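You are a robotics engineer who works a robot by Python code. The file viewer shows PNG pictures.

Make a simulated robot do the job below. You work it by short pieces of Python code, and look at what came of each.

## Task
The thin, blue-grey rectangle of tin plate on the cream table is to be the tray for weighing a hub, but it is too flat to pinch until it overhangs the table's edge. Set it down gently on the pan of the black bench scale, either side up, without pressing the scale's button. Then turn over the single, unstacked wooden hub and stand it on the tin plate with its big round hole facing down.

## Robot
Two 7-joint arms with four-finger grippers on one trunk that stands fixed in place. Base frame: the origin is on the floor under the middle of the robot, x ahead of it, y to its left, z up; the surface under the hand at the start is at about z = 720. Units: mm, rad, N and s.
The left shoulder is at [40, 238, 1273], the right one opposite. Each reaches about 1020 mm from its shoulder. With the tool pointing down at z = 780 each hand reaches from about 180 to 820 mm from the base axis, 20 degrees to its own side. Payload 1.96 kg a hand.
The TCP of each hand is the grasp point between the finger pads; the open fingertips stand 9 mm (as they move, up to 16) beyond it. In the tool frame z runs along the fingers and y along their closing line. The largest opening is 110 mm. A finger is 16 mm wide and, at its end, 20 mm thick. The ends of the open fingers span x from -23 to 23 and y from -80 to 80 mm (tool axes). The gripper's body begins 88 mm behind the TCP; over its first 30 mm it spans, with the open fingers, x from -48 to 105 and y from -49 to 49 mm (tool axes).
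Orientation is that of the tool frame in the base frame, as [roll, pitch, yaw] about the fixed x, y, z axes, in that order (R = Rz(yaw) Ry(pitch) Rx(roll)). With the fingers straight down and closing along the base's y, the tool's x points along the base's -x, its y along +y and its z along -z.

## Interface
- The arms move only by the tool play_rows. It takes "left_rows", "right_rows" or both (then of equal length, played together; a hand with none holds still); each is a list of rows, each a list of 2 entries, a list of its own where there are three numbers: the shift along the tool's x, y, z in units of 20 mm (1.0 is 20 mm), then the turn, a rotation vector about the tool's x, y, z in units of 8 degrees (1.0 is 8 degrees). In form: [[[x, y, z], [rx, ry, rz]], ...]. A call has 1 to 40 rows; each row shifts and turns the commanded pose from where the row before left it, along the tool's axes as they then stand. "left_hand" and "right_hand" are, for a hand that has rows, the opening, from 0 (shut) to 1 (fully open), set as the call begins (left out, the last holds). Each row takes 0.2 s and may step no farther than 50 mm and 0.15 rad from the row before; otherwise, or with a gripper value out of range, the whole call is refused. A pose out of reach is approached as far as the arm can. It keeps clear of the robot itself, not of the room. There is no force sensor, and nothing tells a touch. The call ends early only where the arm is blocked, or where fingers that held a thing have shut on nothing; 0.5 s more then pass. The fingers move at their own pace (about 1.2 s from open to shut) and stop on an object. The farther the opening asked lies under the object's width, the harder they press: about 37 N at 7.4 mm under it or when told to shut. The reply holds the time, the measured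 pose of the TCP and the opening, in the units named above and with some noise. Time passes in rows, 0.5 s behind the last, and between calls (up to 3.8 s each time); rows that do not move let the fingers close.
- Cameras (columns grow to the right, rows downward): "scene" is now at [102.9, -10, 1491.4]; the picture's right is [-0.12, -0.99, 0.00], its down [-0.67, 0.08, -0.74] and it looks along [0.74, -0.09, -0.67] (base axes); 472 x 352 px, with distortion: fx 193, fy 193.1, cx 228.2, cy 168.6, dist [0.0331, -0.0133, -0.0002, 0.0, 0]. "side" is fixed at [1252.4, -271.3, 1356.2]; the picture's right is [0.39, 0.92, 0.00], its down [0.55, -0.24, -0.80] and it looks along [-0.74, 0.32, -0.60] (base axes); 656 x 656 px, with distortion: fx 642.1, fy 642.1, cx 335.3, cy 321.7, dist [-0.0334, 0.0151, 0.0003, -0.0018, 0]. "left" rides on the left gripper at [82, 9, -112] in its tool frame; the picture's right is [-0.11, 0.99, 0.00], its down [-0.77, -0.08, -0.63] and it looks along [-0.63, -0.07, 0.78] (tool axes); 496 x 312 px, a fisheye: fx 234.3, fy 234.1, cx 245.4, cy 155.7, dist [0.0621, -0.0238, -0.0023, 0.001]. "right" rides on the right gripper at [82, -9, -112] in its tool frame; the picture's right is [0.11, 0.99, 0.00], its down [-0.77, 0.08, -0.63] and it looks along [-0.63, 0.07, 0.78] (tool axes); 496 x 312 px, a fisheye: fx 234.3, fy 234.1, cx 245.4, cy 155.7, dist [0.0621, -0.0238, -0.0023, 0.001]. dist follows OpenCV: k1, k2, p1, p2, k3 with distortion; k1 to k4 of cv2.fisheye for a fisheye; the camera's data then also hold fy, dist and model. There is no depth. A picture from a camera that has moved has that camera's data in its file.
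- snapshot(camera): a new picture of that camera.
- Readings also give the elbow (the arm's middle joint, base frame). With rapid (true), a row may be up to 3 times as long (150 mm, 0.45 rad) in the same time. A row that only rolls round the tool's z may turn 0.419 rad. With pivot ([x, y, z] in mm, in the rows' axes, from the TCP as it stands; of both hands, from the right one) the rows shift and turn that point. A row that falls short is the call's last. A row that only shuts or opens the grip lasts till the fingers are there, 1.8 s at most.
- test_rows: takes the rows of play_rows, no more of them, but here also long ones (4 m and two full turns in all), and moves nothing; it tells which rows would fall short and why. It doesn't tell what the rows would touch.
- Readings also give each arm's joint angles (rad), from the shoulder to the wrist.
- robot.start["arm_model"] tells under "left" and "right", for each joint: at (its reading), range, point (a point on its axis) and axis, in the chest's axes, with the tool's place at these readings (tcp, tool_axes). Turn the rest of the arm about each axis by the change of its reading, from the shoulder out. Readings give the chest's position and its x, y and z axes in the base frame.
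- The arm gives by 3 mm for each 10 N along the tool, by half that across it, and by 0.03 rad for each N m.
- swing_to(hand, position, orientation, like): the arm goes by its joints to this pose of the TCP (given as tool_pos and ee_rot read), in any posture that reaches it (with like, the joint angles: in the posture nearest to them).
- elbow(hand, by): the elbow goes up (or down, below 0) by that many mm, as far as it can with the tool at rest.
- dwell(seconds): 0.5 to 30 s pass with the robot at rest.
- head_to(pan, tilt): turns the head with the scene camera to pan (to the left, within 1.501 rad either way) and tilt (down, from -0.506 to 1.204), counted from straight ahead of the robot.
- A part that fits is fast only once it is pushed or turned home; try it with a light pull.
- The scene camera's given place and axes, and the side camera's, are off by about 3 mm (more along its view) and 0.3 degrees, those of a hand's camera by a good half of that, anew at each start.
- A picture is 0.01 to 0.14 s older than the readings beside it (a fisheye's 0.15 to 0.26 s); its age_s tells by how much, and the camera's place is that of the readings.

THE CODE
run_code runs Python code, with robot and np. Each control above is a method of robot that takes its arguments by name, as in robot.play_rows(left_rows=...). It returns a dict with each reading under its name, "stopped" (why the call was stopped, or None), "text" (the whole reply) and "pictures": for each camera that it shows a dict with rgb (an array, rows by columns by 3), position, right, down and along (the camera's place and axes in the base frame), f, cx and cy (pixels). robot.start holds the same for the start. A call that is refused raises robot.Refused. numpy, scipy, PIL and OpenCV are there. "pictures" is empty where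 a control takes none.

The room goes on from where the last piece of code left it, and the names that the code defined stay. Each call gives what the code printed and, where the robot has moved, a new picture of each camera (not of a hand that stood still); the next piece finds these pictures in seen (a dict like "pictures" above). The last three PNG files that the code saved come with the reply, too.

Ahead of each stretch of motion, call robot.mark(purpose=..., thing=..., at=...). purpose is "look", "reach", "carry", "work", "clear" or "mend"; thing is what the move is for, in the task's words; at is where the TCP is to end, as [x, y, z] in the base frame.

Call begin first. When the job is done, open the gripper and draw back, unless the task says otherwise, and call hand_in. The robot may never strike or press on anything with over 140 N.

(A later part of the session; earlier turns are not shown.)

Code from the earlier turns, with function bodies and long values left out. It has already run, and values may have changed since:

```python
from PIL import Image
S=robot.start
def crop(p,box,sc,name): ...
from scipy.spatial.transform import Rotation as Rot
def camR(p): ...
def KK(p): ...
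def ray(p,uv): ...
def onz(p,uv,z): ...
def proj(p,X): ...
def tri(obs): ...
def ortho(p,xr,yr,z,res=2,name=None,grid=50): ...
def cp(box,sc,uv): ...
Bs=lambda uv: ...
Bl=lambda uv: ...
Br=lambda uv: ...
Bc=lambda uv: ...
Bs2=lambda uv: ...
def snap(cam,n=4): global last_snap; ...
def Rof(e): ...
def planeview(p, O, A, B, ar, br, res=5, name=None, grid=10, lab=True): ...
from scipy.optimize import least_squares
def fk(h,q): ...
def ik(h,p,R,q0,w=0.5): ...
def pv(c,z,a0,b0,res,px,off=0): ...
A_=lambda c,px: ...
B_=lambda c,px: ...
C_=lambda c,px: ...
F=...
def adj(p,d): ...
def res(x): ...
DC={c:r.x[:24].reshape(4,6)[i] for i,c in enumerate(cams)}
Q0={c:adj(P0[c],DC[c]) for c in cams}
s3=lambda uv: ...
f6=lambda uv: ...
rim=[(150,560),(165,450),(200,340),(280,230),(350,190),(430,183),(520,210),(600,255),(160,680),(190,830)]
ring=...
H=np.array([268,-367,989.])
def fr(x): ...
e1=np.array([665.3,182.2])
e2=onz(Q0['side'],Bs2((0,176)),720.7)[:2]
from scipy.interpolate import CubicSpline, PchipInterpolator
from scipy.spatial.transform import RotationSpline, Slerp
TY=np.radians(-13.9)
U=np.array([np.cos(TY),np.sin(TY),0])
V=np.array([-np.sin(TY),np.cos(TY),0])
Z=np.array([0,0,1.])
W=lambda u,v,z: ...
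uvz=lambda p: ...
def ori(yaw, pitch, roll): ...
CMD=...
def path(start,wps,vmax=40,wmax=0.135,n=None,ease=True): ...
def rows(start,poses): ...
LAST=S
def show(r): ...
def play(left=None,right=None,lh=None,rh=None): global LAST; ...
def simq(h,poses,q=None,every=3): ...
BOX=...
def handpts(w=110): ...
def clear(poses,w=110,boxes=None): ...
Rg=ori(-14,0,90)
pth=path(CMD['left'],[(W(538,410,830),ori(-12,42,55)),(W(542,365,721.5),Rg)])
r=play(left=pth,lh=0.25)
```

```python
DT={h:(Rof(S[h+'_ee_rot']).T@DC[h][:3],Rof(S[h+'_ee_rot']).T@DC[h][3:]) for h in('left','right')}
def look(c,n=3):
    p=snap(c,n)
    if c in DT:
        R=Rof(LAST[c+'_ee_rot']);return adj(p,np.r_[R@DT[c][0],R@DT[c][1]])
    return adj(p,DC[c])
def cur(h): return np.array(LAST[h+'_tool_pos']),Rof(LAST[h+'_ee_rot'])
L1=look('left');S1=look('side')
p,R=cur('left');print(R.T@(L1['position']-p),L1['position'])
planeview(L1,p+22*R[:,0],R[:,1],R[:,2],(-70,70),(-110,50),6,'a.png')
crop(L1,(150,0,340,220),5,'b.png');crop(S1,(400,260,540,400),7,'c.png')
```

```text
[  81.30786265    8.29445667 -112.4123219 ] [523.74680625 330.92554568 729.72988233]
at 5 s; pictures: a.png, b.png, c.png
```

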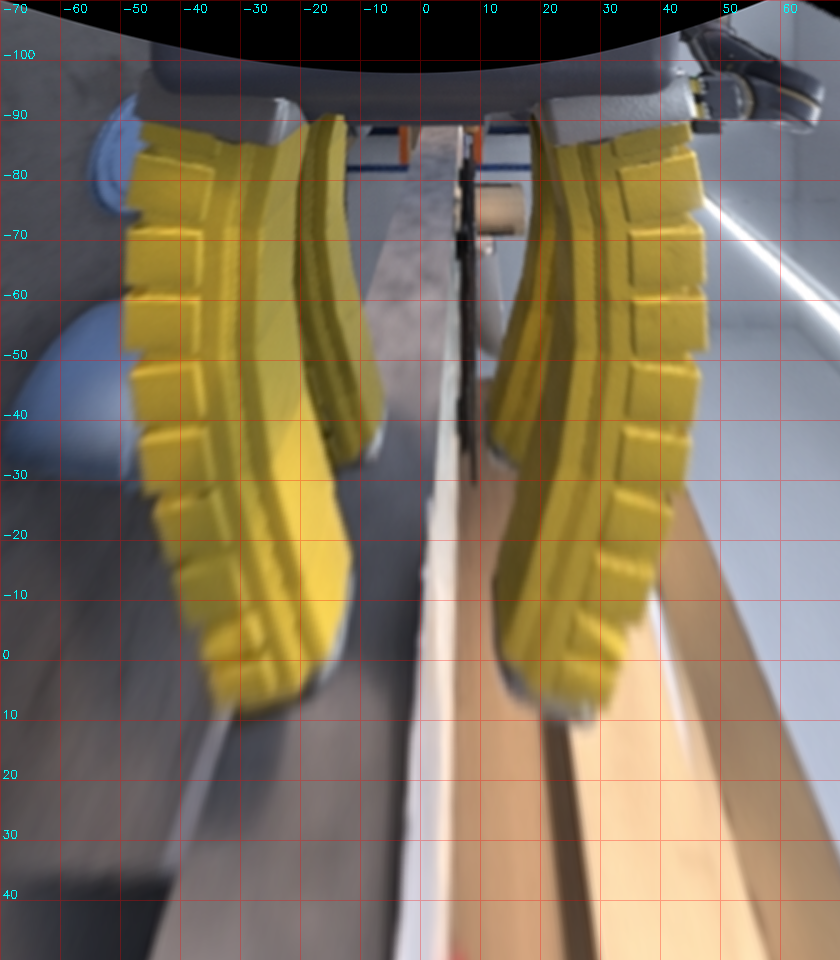

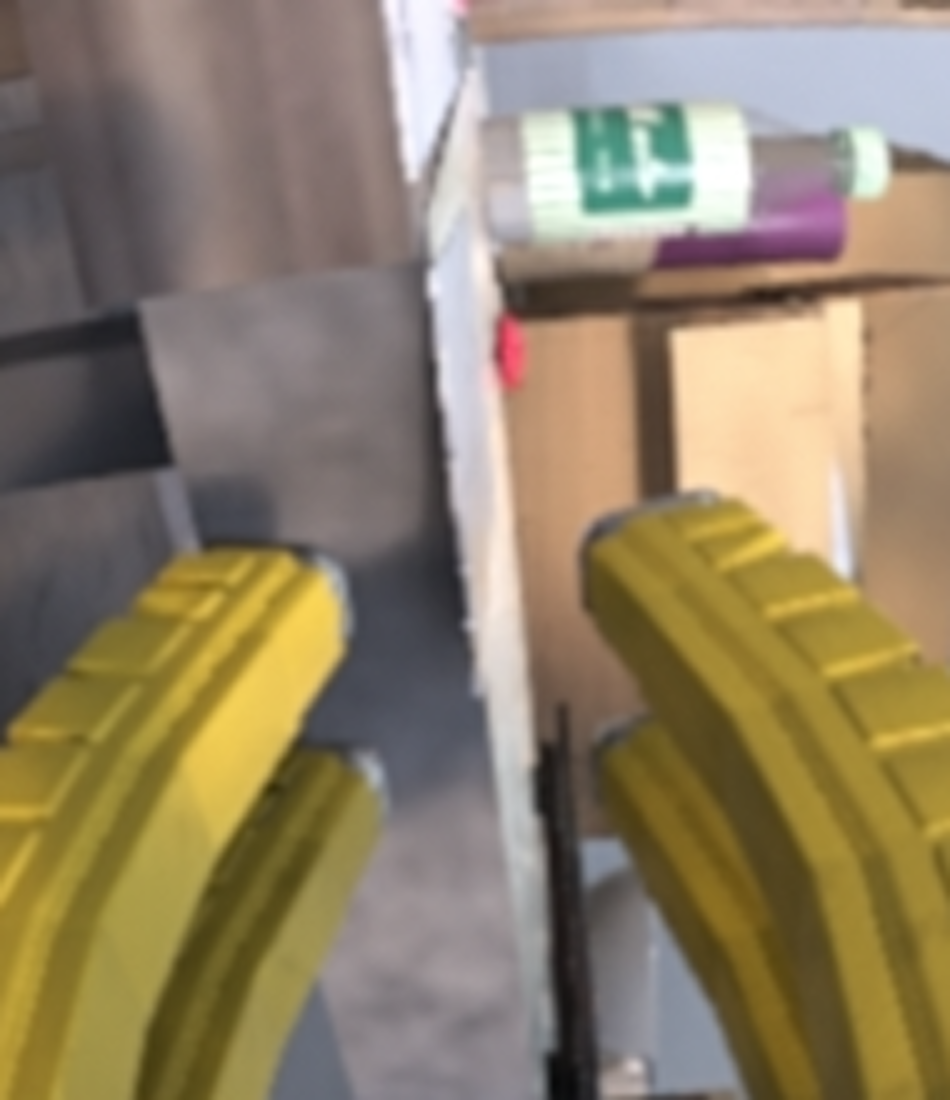

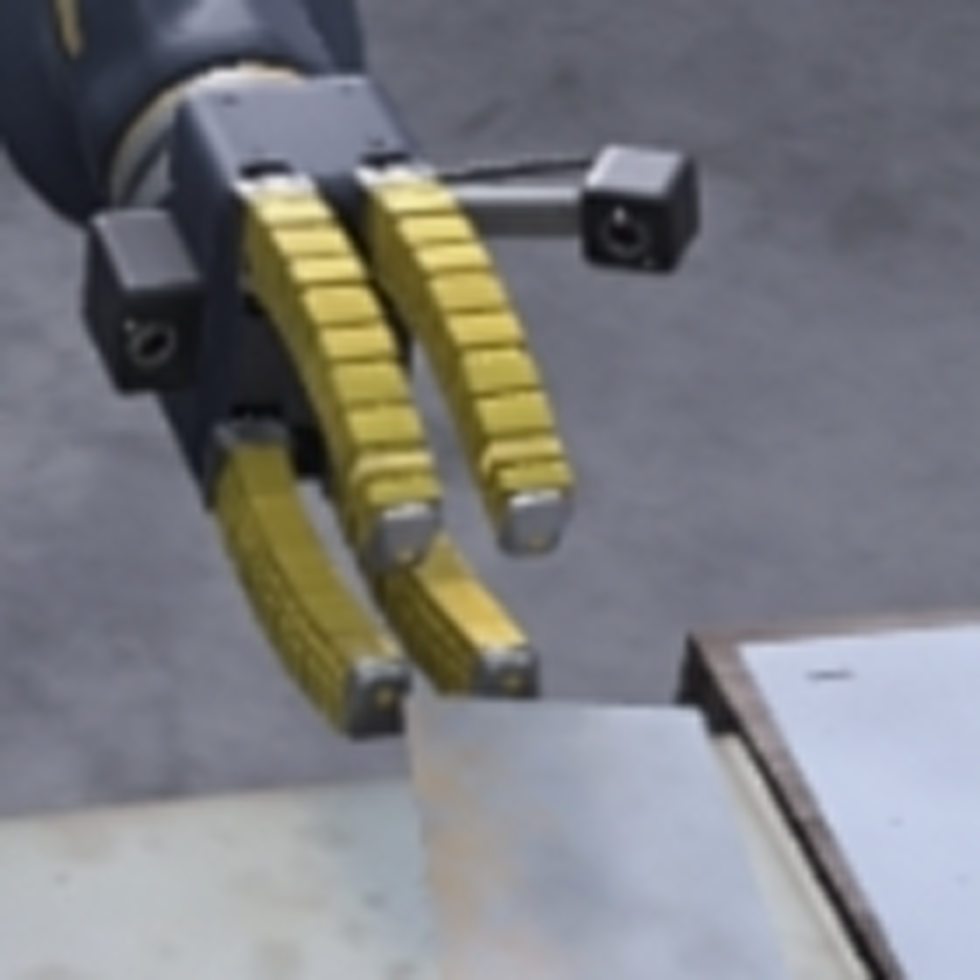

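```python
b5=lambda uv:cp((150,0),5,uv);c7=lambda uv:cp((400,260),7,uv)
for n,uv in(('NR',(475,692)),('NL',(430,288))):
    X,e=tri([(L1,b5(uv))]+[(Q0[c],x) for c,x in F[n][1][:2]]);print(n,uvz(X),e)
for uv in[(428,250),(487,720),(510,900),(533,1090),(138,300),(190,545)]:
    d=ray(L1,b5(uv));o=L1['position'];print(uvz(o+d*(602-o@U)/(d@U)))
print('lens',(proj(S1,L1['position'])[0]-(400,260)+.5)*7)
for uv,x in(((403,543),-15),((535,528),15),((378,700),-15),((510,683),15)):
    d=R.T@ray(S1,c7(uv));o=R.T@(S1['position']-p)
    print((o+d*(x-o[0])/d[0]).round(1),[(o+d*(z-o[2])/d[2]).round(1) for z in(5,10,15)])
for uv in[(715,490),(590,530),(585,580),(200,550),(320,555),(350,610),(385,790),(330,748),(598,740),(640,715)]:
    d=R.T@ray(L1,b5(uv));o=R.T@(L1['position']-p);print(uv,[(o+d*(x-o[0])/d[0]).round(1) for x in((23,21,9) if uv[1]<700 else (-7,-9,-21))])
```

```text
NR [575.3 343.9 719.5] [array([1.7, 1.3]), array([0.2, 0.8]), array([ 0.5, -0.2])]
NL [590.1 404.9 719.5] [array([ 1.3, -2.1]), array([-0.8,  0.6]), array([ 0. , -0.4])]
[602.  406.2 718.1]
[602.  320.3 717.7]
[602.  273.4 717.7]
[602.  205.2 717.4]
[602.  405.  673.6]
[602.  362.3 672. ]
lens [625.14466375 240.58275197]
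[-15.   18.4   6.9] [array([-14.2,  16.8,   5. ]), array([-16.3,  21. ,  10. ]), array([-18.4,  25.1,  15. ])]
[15.  19.7  7.9] [array([16.3, 17.3,  5. ]), array([14. , 21.5, 10. ]), array([11.7, 25.6, 15. ])]
[-15.  -27.7   6. ] [array([-14.6, -28.6,   5. ]), array([-16.7, -24.2,  10. ]), array([-18.8, -19.7,  15. ])]
[ 15.  -24.4   8.7] [array([ 16.7, -27.7,   5. ]), array([ 14.4, -23.3,  10. ]), array([ 12.1, -18.8,  15. ])]
(715, 490) [array([23. , 28.7,  8.5]), array([21. , 29.3, 12.7]), array([ 9. , 33.5, 37.6])]
(590, 530) [array([23. , 13.8,  1.1]), array([21., 14.,  5.]), array([ 9. , 15.1, 28.3])]
(585, 580) [array([23. , 12.4, -9.7]), array([21. , 12.6, -6.2]), array([ 9. , 13.4, 14.9])]
(200, 550) [array([ 23. , -30.6,   6.3]), array([ 21. , -31.9,  10.4]), array([  9. , -39.9,  34.9])]
(320, 555) [array([ 23. , -15.8,   1.5]), array([ 21. , -16.6,   5.4]), array([  9. , -21.6,  28.9])]
(350, 610) [array([ 23. , -11.2, -11.3]), array([ 21. , -11.9,  -7.8]), array([  9. , -15.9,  13. ])]
(385, 790) [array([ -7. , -13. ,  -3.3]), array([ -9. , -13.5,  -0.8]), array([-21. , -16.3,  14. ])]
(330, 748) [array([ -7. , -20.8,   6.2]), array([ -9. , -21.4,   8.9]), array([-21. , -25.4,  25. ])]
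(598, 740) [array([-7. , 13.3,  3. ]), array([-9. , 13.4,  5.6]), array([-21. ,  14.1,  21.3])]
(640, 715) [array([-7. , 19. ,  7.5]), array([-9. , 19.2, 10.2]), array([-21. ,  20.7,  26.5])]
at 5 s; pictures: none, as the robot has not moved
```

```python
robot.mark(purpose='reach',thing='tin plate',at=W(588,362,720.7).tolist())
r=play(left=path(CMD['left'],[(W(588,362,720.7),Rg)],vmax=12))
L2=look('left');S2=look('side')
crop(L2,(150,0,340,220),5,'b.png');crop(S2,(410,280,550,420),7,'c.png')
```

```text
left uvz [586.  361.8 719.6] err [-2.   0.3 -1.1] [-0.22  0.07 -0.08] w 28.3 q [0.091, -0.042, 0.152, 1.237, -1.21, 0.52, -0.726] elb [113.9, 226.8, 833.5]
right uvz [583.7 -50.3 934.7] err [ 0.  -0.4  0.2] [0.03 0.06 0.03] w 110.0 q [1.576, 0.658, -1.881, 1.862, 1.927, -1.515, 1.658] elb [410.2, -482.6, 1265.0]
stopped None t 6.2
at 6 s; pictures: scene, left, side, b.png, c.png
```

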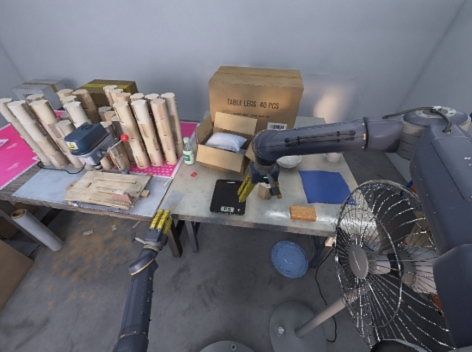

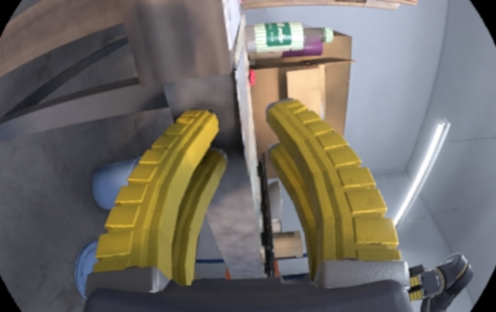

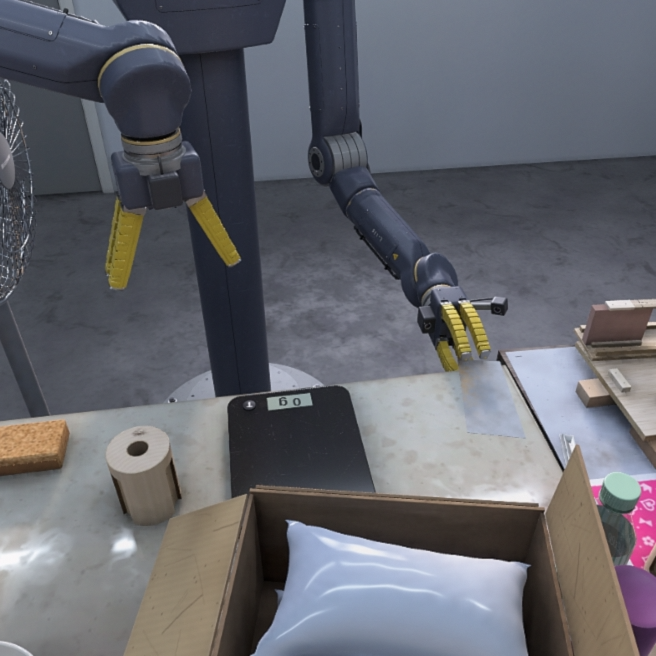

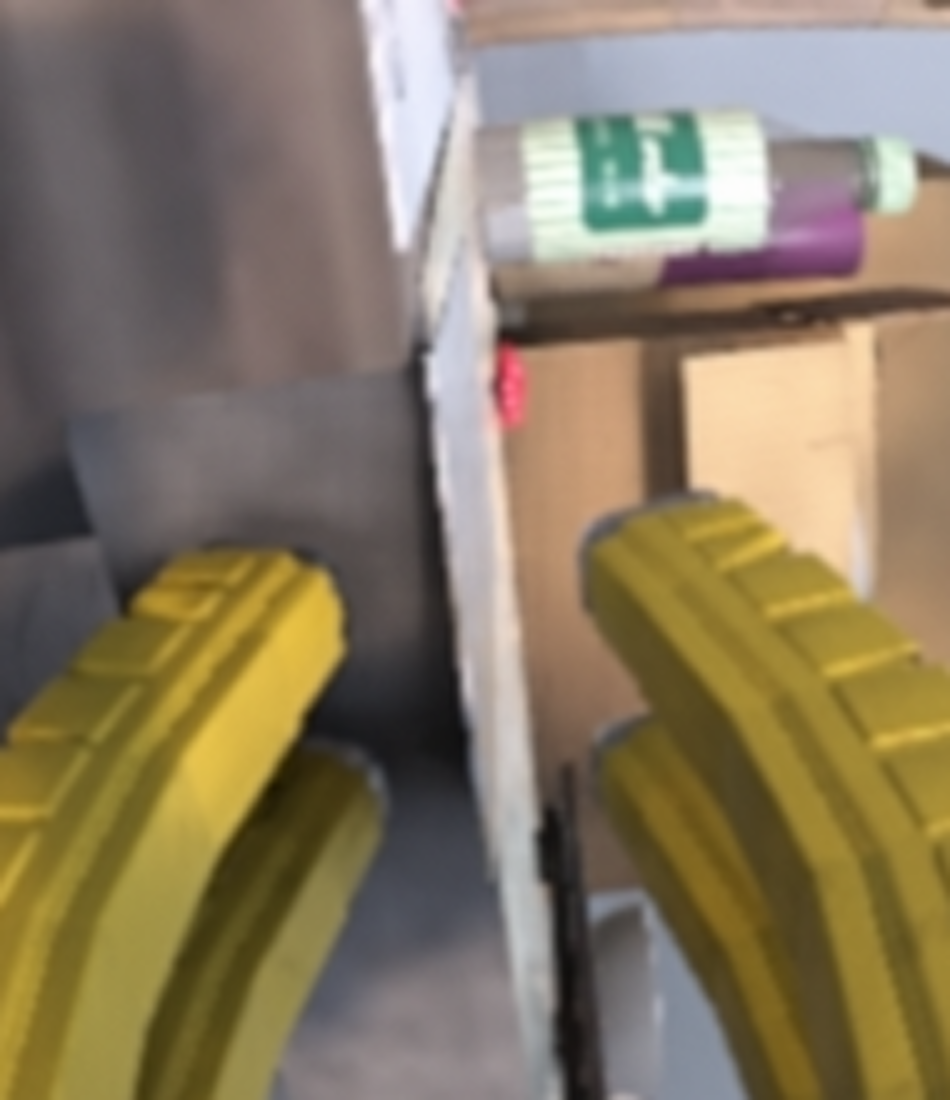

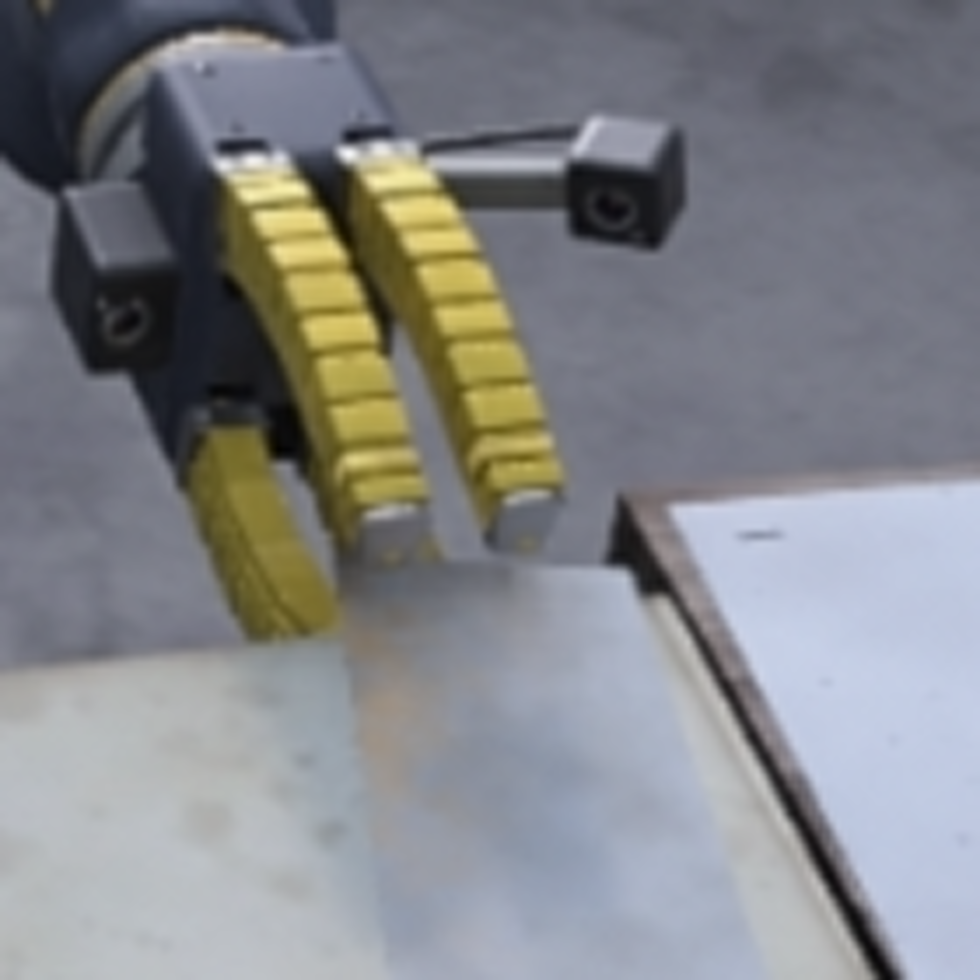

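```python
print(uvz(L1['position']),uvz(L2['position']))
for n,a,b in(('tab low corner',(138,300),(66,419)),('NL',(430,288),(427,360)),('NR',(475,692),(492,882)),('paper',(410,183),(402,255))):
    X,e=tri([(L1,b5(a)),(L2,b5(b))]);print(n,uvz(X),e)
for n,b in(('NL',(427,360)),('NR',(492,882))):
    X,e=tri([(L2,b5(b))]+[(Q0[c],x) for c,x in F[n][1][:2]]);print(n,uvz(X),e)
print({k:v for k,v in last_snap.items() if k!='pictures'})
d=np.abs(L1['rgb'].astype(int)-L2['rgb']).clip(0,80)*3
crop(d,(80,80,420,300),3,'a.png')
```

```text
[428.9 447.1 729.7] [473.9 445.2 726.7]
tab low corner [580.2 409.7 681.4] [array([1.1, 0.7]), array([-1.5, -0.9])]
NL [636.1 391.3 714.4] [array([-1. , -0.1]), array([1.2, 0.1])]
NR [583.  340.  717.5] [array([-0.3,  0. ]), array([ 0.3, -0. ])]
paper [574.4 421.4 718.2] [array([-1.1, -0.1]), array([1.5, 0.2])]
NL [590.2 406.  718.8] [array([3.1, 0.9]), array([-0.2,  0.9]), array([ 0.8, -0.4])]
NR [575.8 344.1 719.3] [array([2.7, 3.1]), array([0.4, 1. ]), array([0.7, 0. ])]
{'stopped': None, 'text': 'taken', 'taken': ''}
at 6 s; pictures: a.png
```

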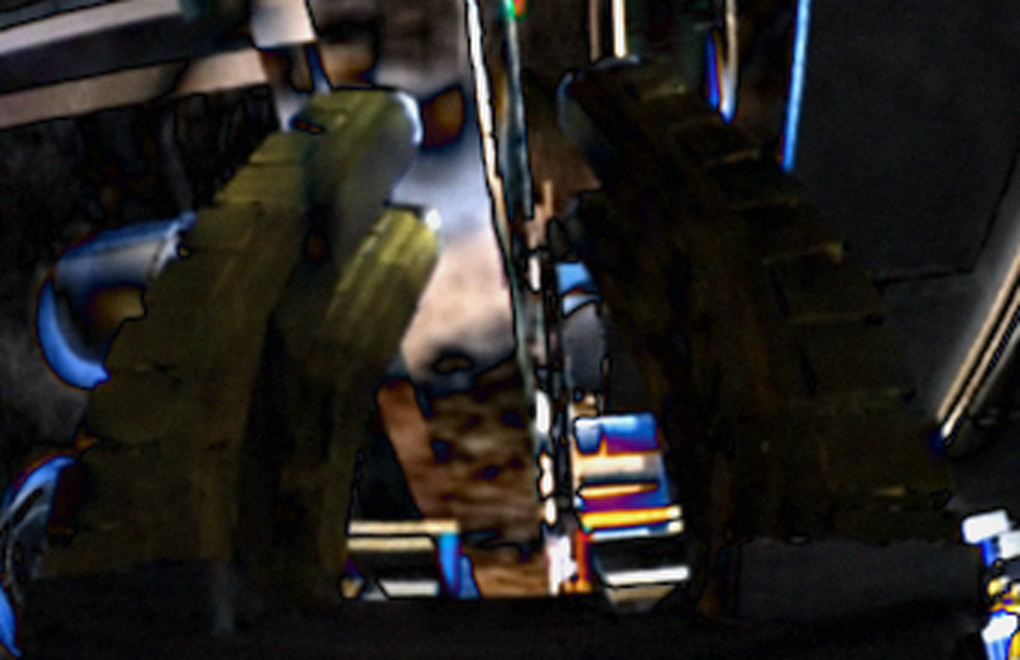

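```python
g=(W(590.5,362,720.7),Rg)
r=play(left=[g]*5,lh=0)
L3=look('left');S3=look('side')
p,R=cur('left')
planeview(L3,p+22*R[:,0],R[:,1],R[:,2],(-70,70),(-110,50),6,'a.png')
crop(L3,(150,0,340,220),5,'b.png');crop(S3,(410,300,550,450),7,'c.png')
```

```text
left uvz [588.8 361.6 719.7] err [-1.8  0.1 -1. ] [ 0.07  0.05 -0.14] w 0.0 q [0.098, -0.04, 0.148, 1.234, -1.211, 0.515, -0.728] elb [115.3, 225.9, 835.6]
right uvz [583.7 -50.6 934.6] err [ 0.  -0.7  0.1] [0.03 0.06 0.03] w 110.0 q [1.576, 0.658, -1.881, 1.862, 1.927, -1.515, 1.658] elb [411.0, -482.9, 1263.0]
stopped None t 7.2
at 7 s; pictures: scene, left, side, a.png, b.png, c.png
```

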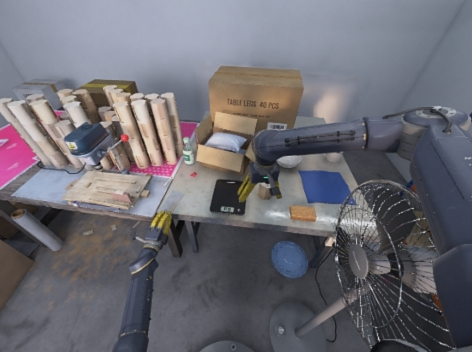

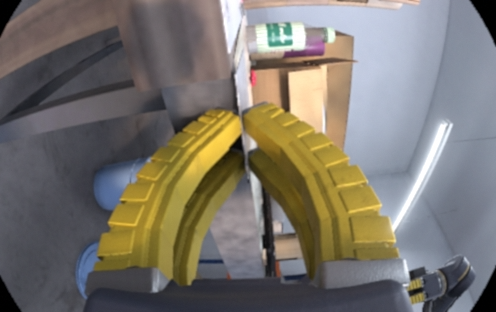

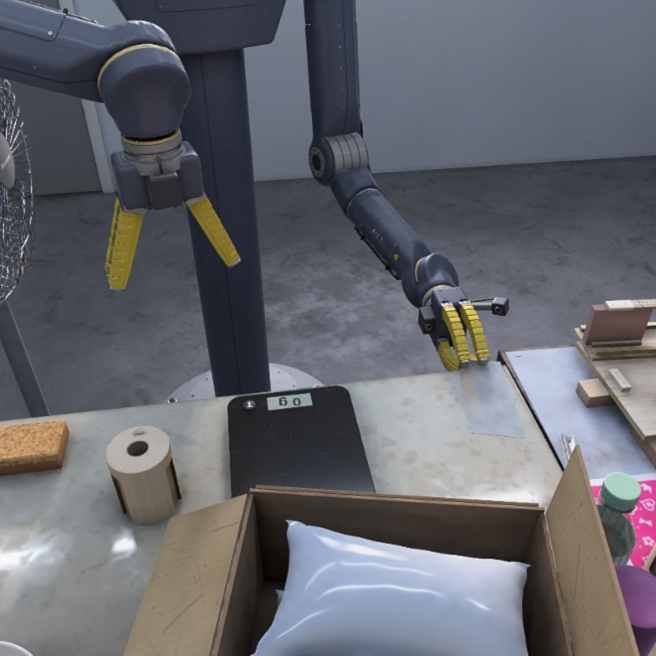

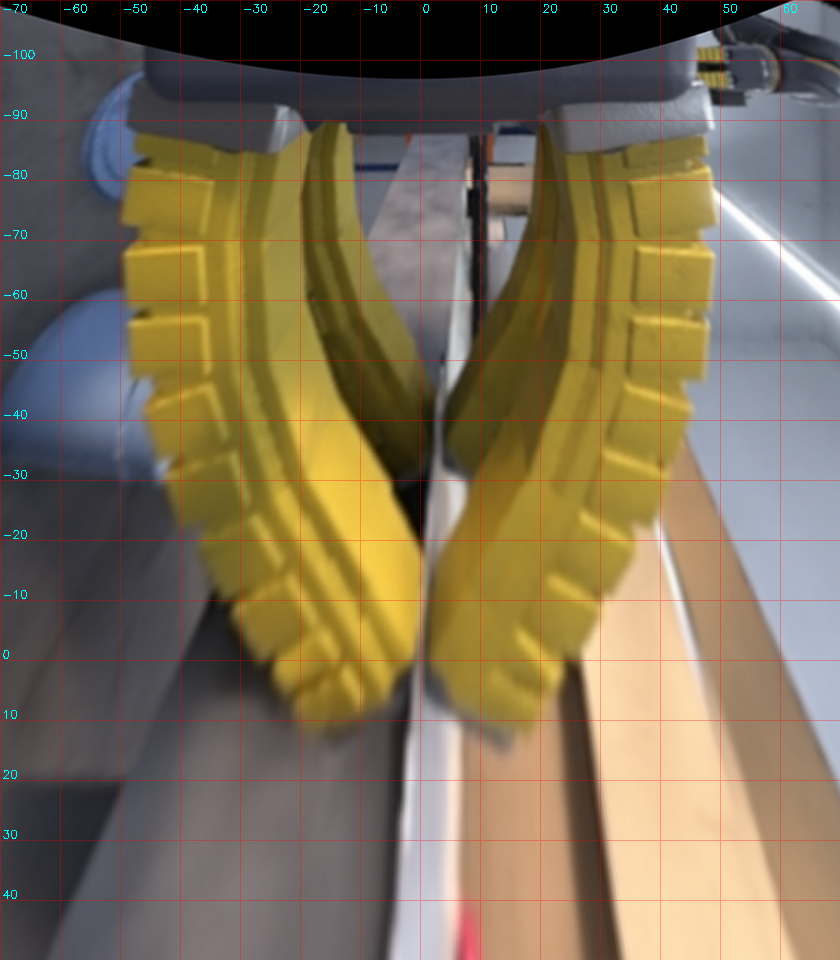

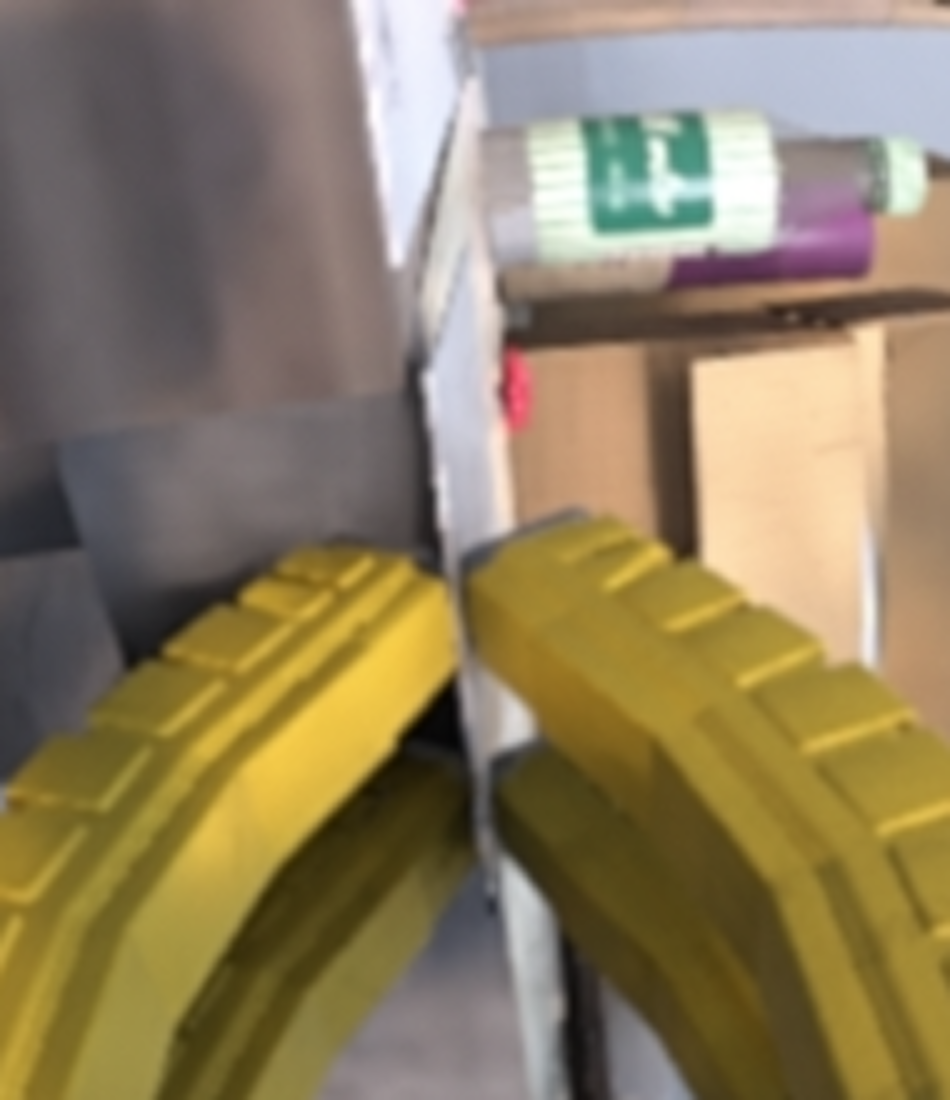

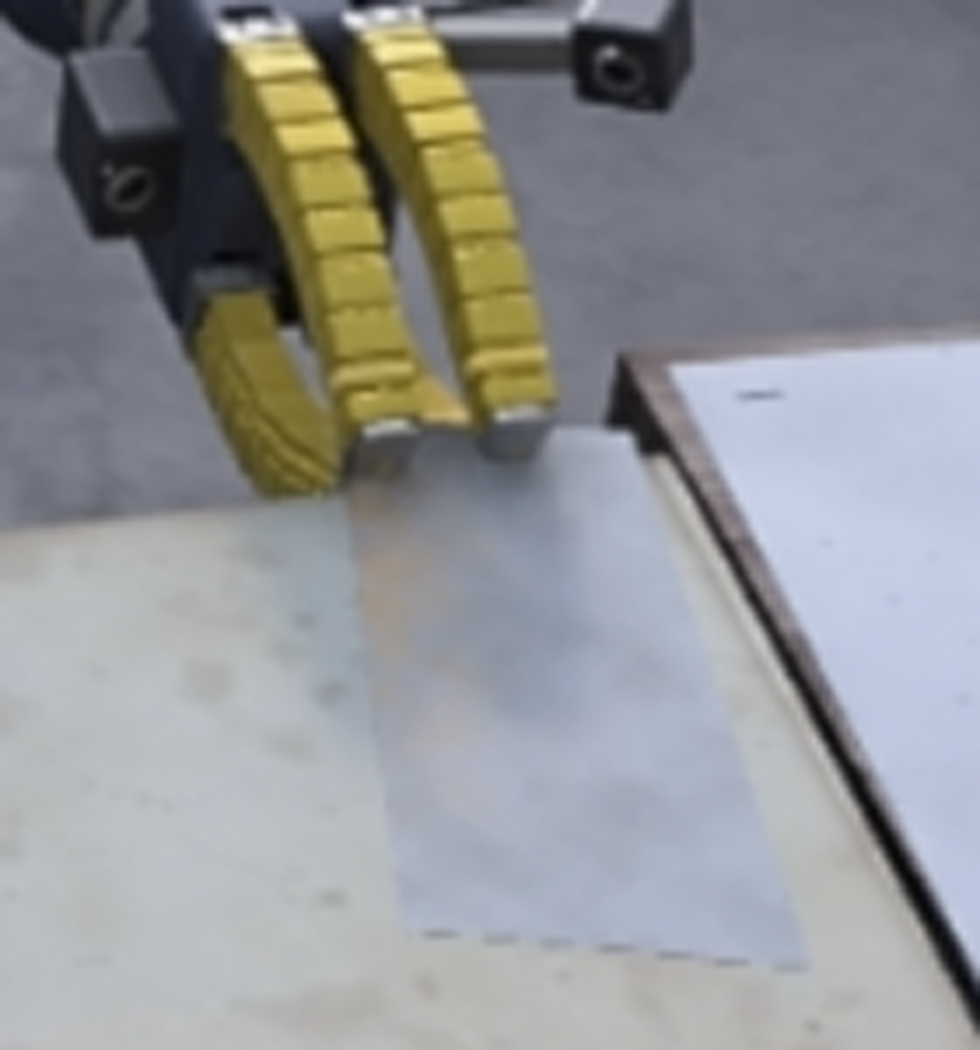

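```python
robot.mark(purpose='carry',thing='tin plate',at=W(590,135,740).tolist())
r=play(left=path(CMD['left'],[(W(577,360,721.5),Rg),(W(574,348,740),Rg)],vmax=7))
L4=look('left');S4=look('side')
crop(L4,(150,0,340,220),5,'b.png');crop(S4,(400,280,550,440),6,'c.png')
```

```text
left uvz [573.8 350.  738.1] err [ 0.3  2.  -1.9] [ 0.2   0.08 -0.14] w 0.0 q [0.035, -0.026, 0.087, 1.361, -1.239, 0.426, -0.611] elb [90.1, 232.0, 831.5]
right uvz [583.8 -50.4 934.5] err [ 0.1 -0.6  0. ] [0.03 0.06 0.03] w 110.0 q [1.576, 0.658, -1.881, 1.862, 1.927, -1.515, 1.658] elb [411.0, -482.9, 1263.0]
stopped None t 9.3
at 9 s; pictures: scene, left, side, b.png, c.png
```

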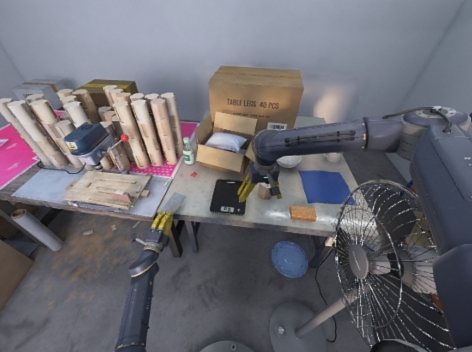

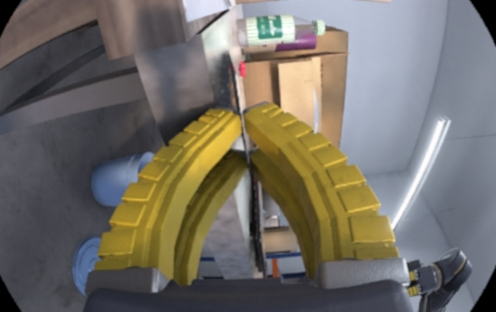

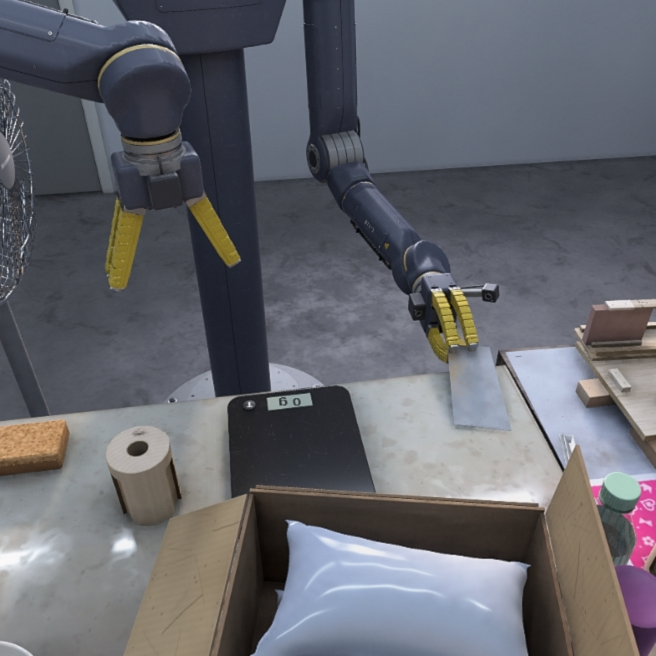

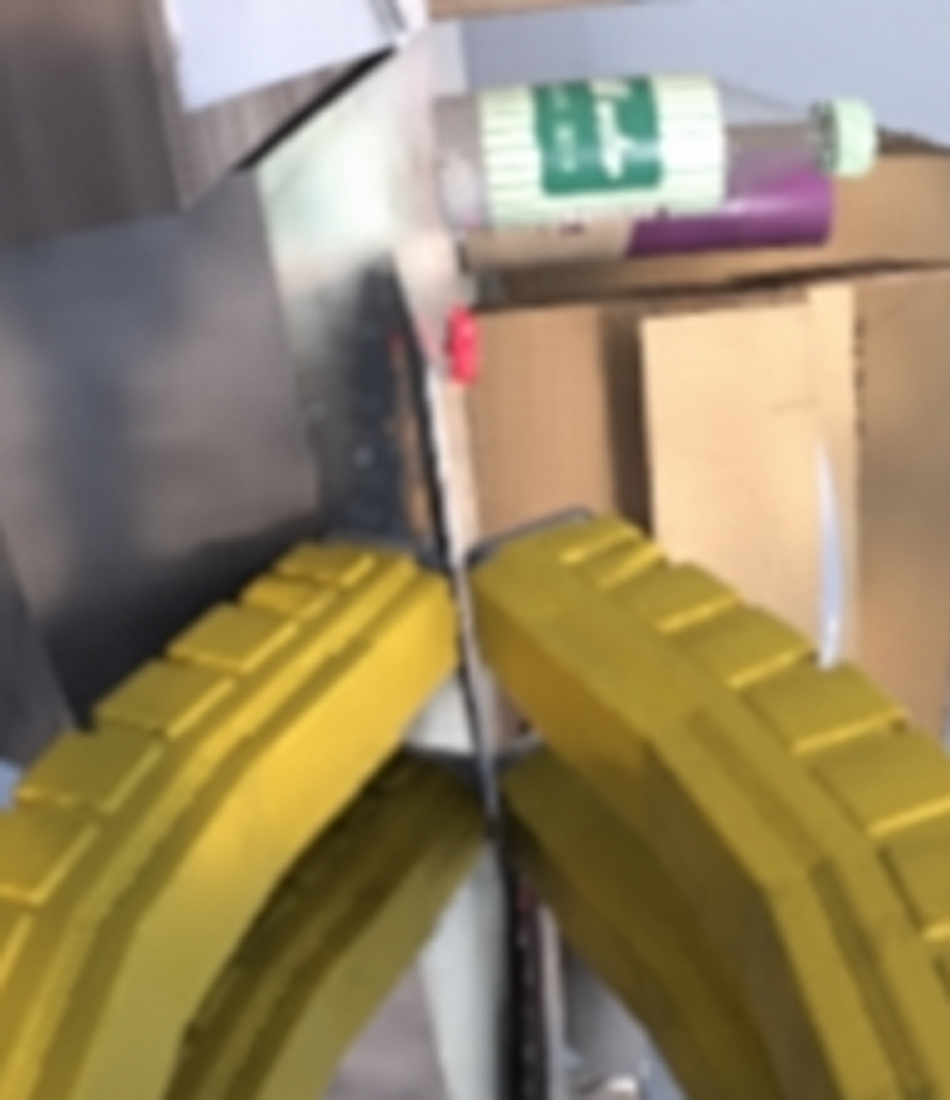

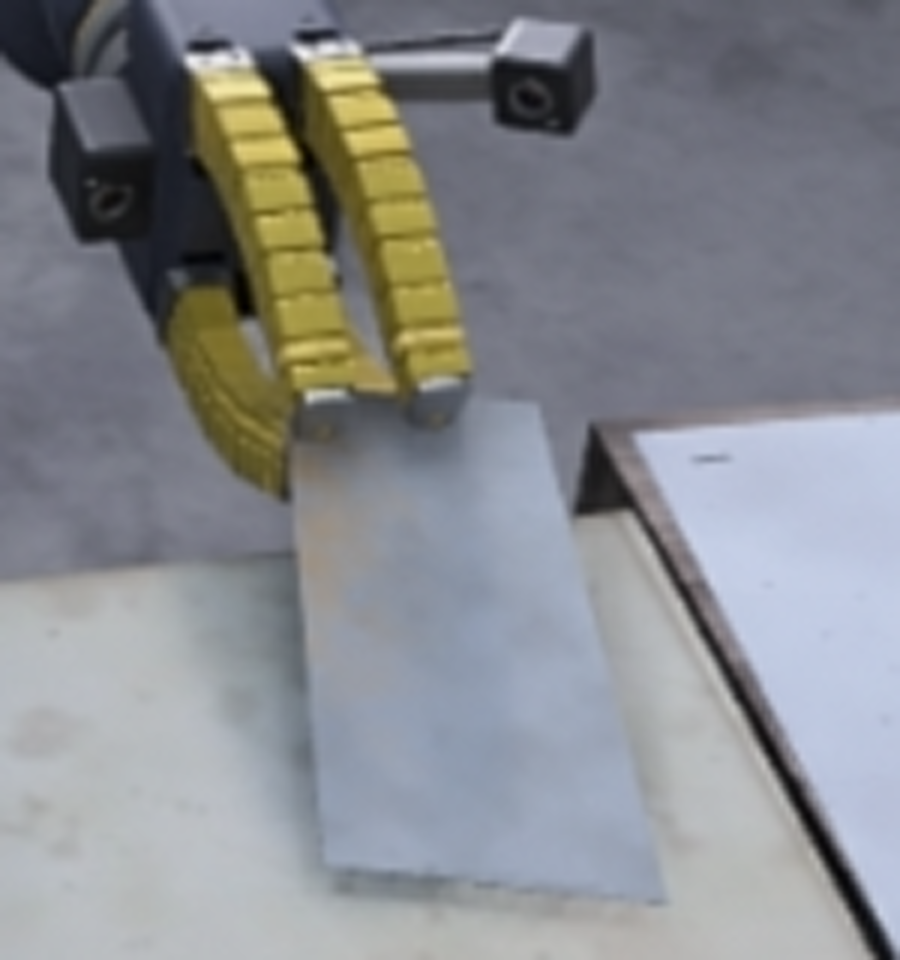

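```python
pg=W(588.8,361.6,719.9)
PLC=np.array([onz(Q0['side'],F[n][1][0][1],720.3) for n in('NR','NL','FL','FR')])
PLT=(PLC-pg)@Rg;print(PLT.round(1))
def plate_pose(p,R,x):
    c=np.array([0,0,4.]);Rd=Rot.from_euler('xy',x[:2],degrees=True).as_matrix()
    return ((PLT-c+[0,0,x[2]])@Rd.T+c)@R.T+p
p,R=cur('left')
obs=np.array([cp((400,280),6,uv) for uv in((538,403),(667,903),(323,866))])
r=least_squares(lambda x:(proj(S4,plate_pose(p,R,x)[1:])-obs).ravel(),[0,0,0]);print(r.x,r.fun.round(1));print([uvz(x) for x in plate_pose(p,R,r.x)])
# scale outline in table frame
ims=[planeview(Q0[c],(0,0,738.5),-V,-U,(-200,40),(-860,-580),2.4,None,20) for c in('side','left','right')]
Image.fromarray(np.hstack(ims)).save('b.png')
```

```text
[[-17.9   0.4 -14.3]
 [ 44.6   0.4   1. ]
 [ 21.4   0.4 157.2]
 [-52.5   0.4 134.2]]
[ 6.91719507e+00 -4.81547978e-01 -1.20551912e-03] [ 1.4 -0.7  0.2  0.6  0.  -0.7]
[array([559.5, 332.3, 740.7]), array([575.5, 394.7, 739. ]), array([730.2, 369.5, 719.8]), array([706.4, 295.9, 722.4])]
at 9 s; pictures: b.png
```

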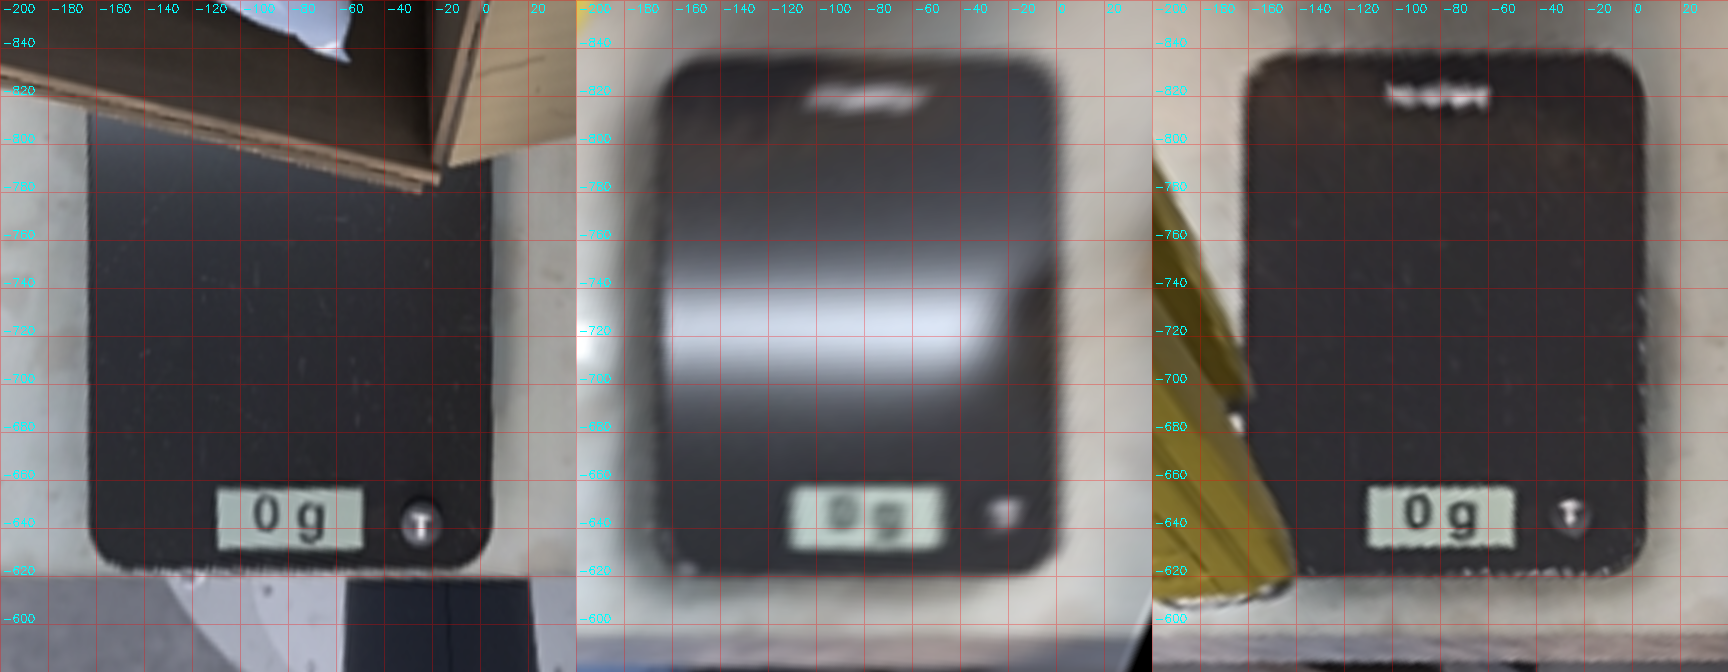

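```python
r=play(left=path(CMD['left'],[(W(584,335,768),Rg),(W(592,300,790),Rg)],vmax=14))
L5=look('left');S5=look('side')
crop(L5,(120,0,340,220),4,'b.png');crop(S5,(370,260,540,440),6,'c.png')
```

```text
left uvz [592.7 299.6 786.1] err [ 0.6 -0.6 -3.9] [-0.26 -0.1   0.09] w 0.0 q [0.028, 0.014, -0.11, 1.51, -1.332, 0.162, -0.304] elb [87.4, 240.9, 830.8]
right uvz [583.9 -50.3 934.5] err [ 0.2 -0.5  0. ] [0.03 0.06 0.03] w 110.0 q [1.576, 0.658, -1.881, 1.862, 1.927, -1.515, 1.658] elb [411.0, -482.9, 1263.0]
stopped None t 11.1
at 11 s; pictures: scene, left, side, b.png, c.png
```

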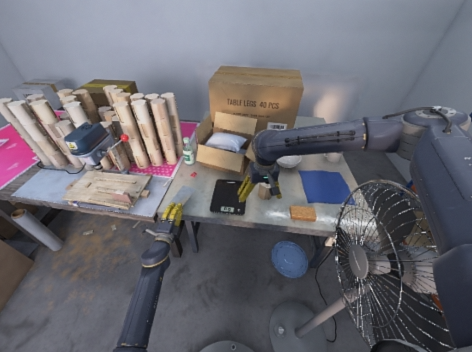

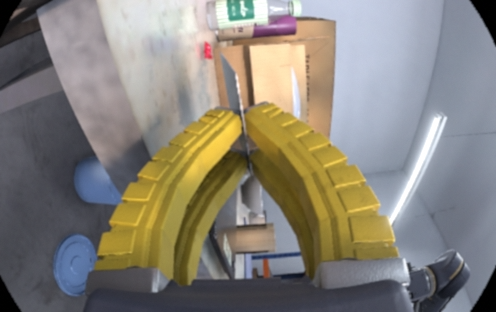

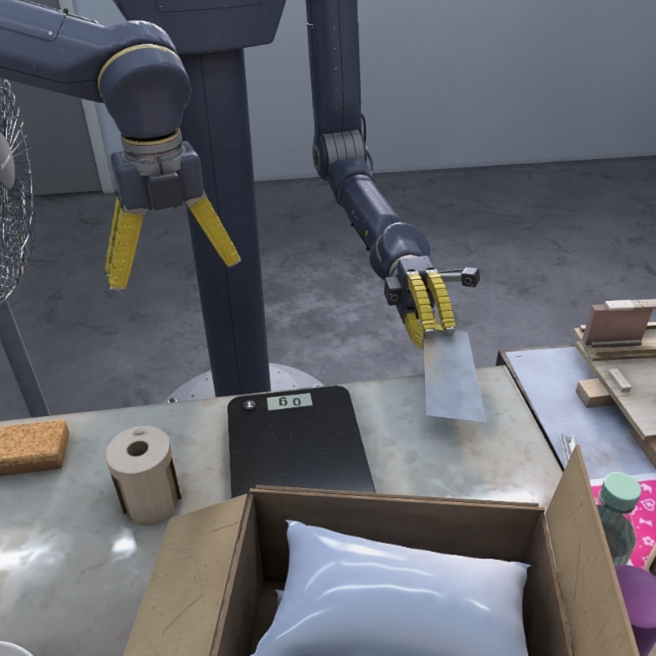

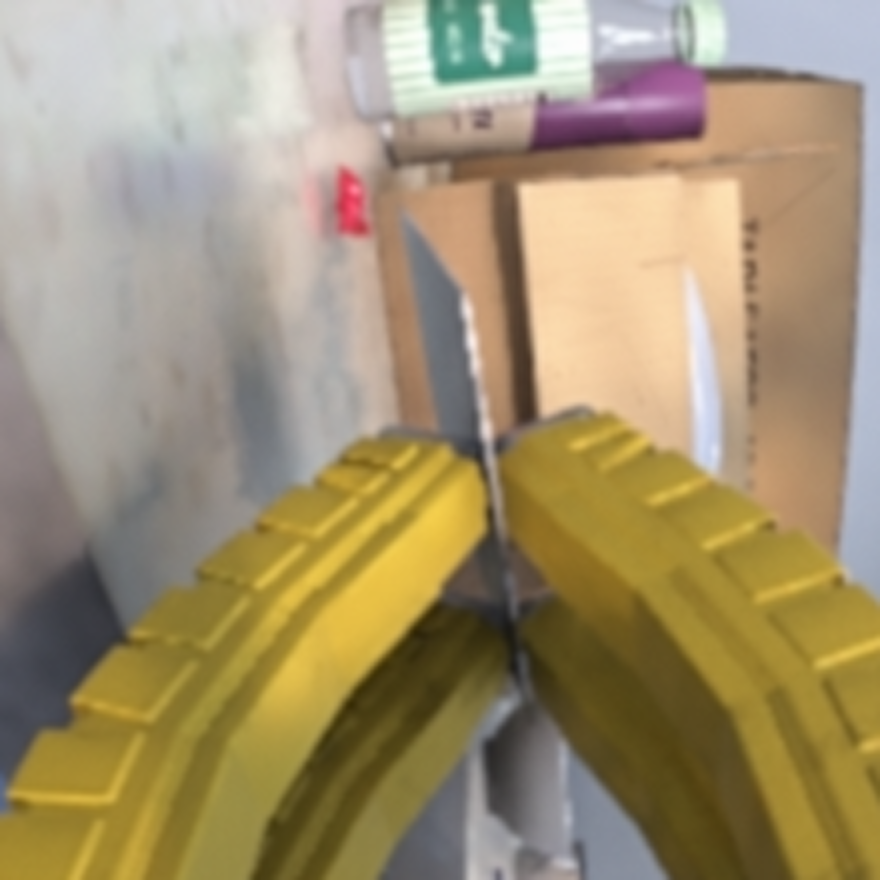

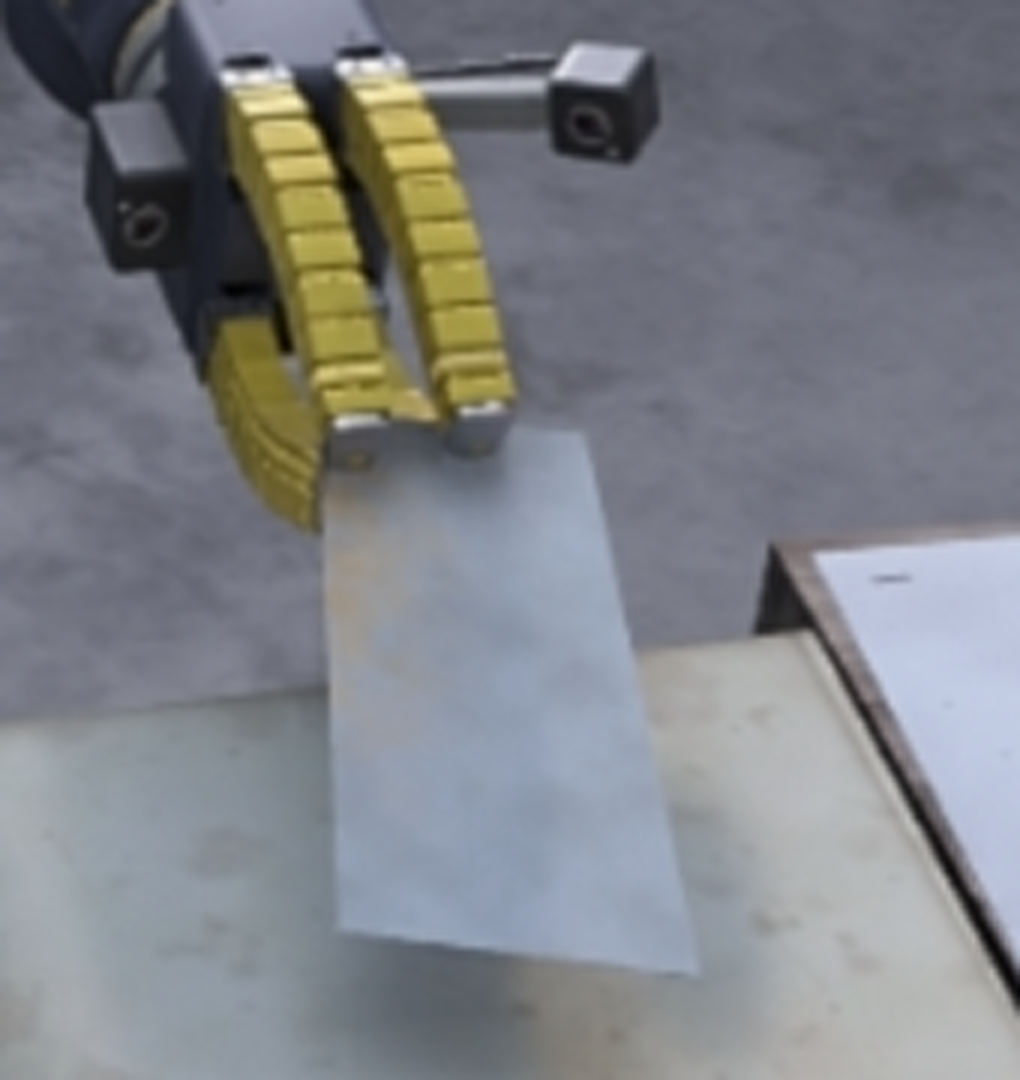

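```python
CAMT={'left':np.array([81.6,8.6,-112.5])}
p,R=cur('left')
print('cam-based tcp',uvz(L5['position']-R@CAMT['left']))
obs=np.array([cp((370,260),6,uv) for uv in((585,432),(700,976),(337,930))]);obl=np.array([cp((120,0),4,uv) for uv in((463,290),(402,208))])
r=least_squares(lambda x:np.r_[(proj(S5,plate_pose(p,R,x)[1:])-obs).ravel(),(proj(L5,plate_pose(p,R,x)[1:3])-obl).ravel()],[0,0,0]);print(r.x,r.fun.round(1));print([uvz(x) for x in plate_pose(p,R,r.x)])
sag=r.x
Rs=ori(-4,0,90)
pth=path(CMD['left'],[(W(589,165,785),ori(-5,0,90)),(W(586,126,770),Rs)],vmax=28)
print(len(pth),clear(pth,0),[uvz(x) for x in plate_pose(*pth[-1],sag)])
t=robot.test_rows(left_rows=rows(CMD['left'],pth+[(W(586,126,739),Rs),(W(552,120,739),Rs)]))['text'];print(t)
if 'every row' in t and sag[0]<9:
    robot.mark(purpose='carry',thing='tin plate',at=W(586,126,739).tolist())
    r=play(left=pth)
    L6=look('left');S6=look('side');R6=look('right')
    crop(L6,(120,0,340,220),4,'b.png');crop(S6,(220,310,420,500),5,'c.png');crop(R6,(200,30,420,220),4,'a.png')
```

```text
cam-based tcp [592.8 301.6 787.9]
[ 9.16995461e+00 -4.57235909e-03  7.63439723e-01] [-0.2  0.7 -0.3  0.6 -0.4  0.3 -1.1  1.7  0.4 -0.4]
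[array([579.5, 281.6, 789.3]), array([594.6, 344.2, 786.7]), array([748.8, 320.8, 762.3]), array([726. , 247. , 766.2])]
9 {'table': (27.3, 8, [-23, -22, 12]), 'scale': (22.1, 8, [-23, -22, 12])} [array([576.1, 106.1, 773.2]), array([580.2, 170.3, 770.8]), array([736.1, 173.9, 745.9]), array([726.3,  97.2, 749.5])]
left hand would fall short: row 5 (row 5: the arm would meet the robot's body; short by 16.0 mm and 0.017 rad; another posture of the arm reaches the last pose)
at 11 s; pictures: scene, side
```

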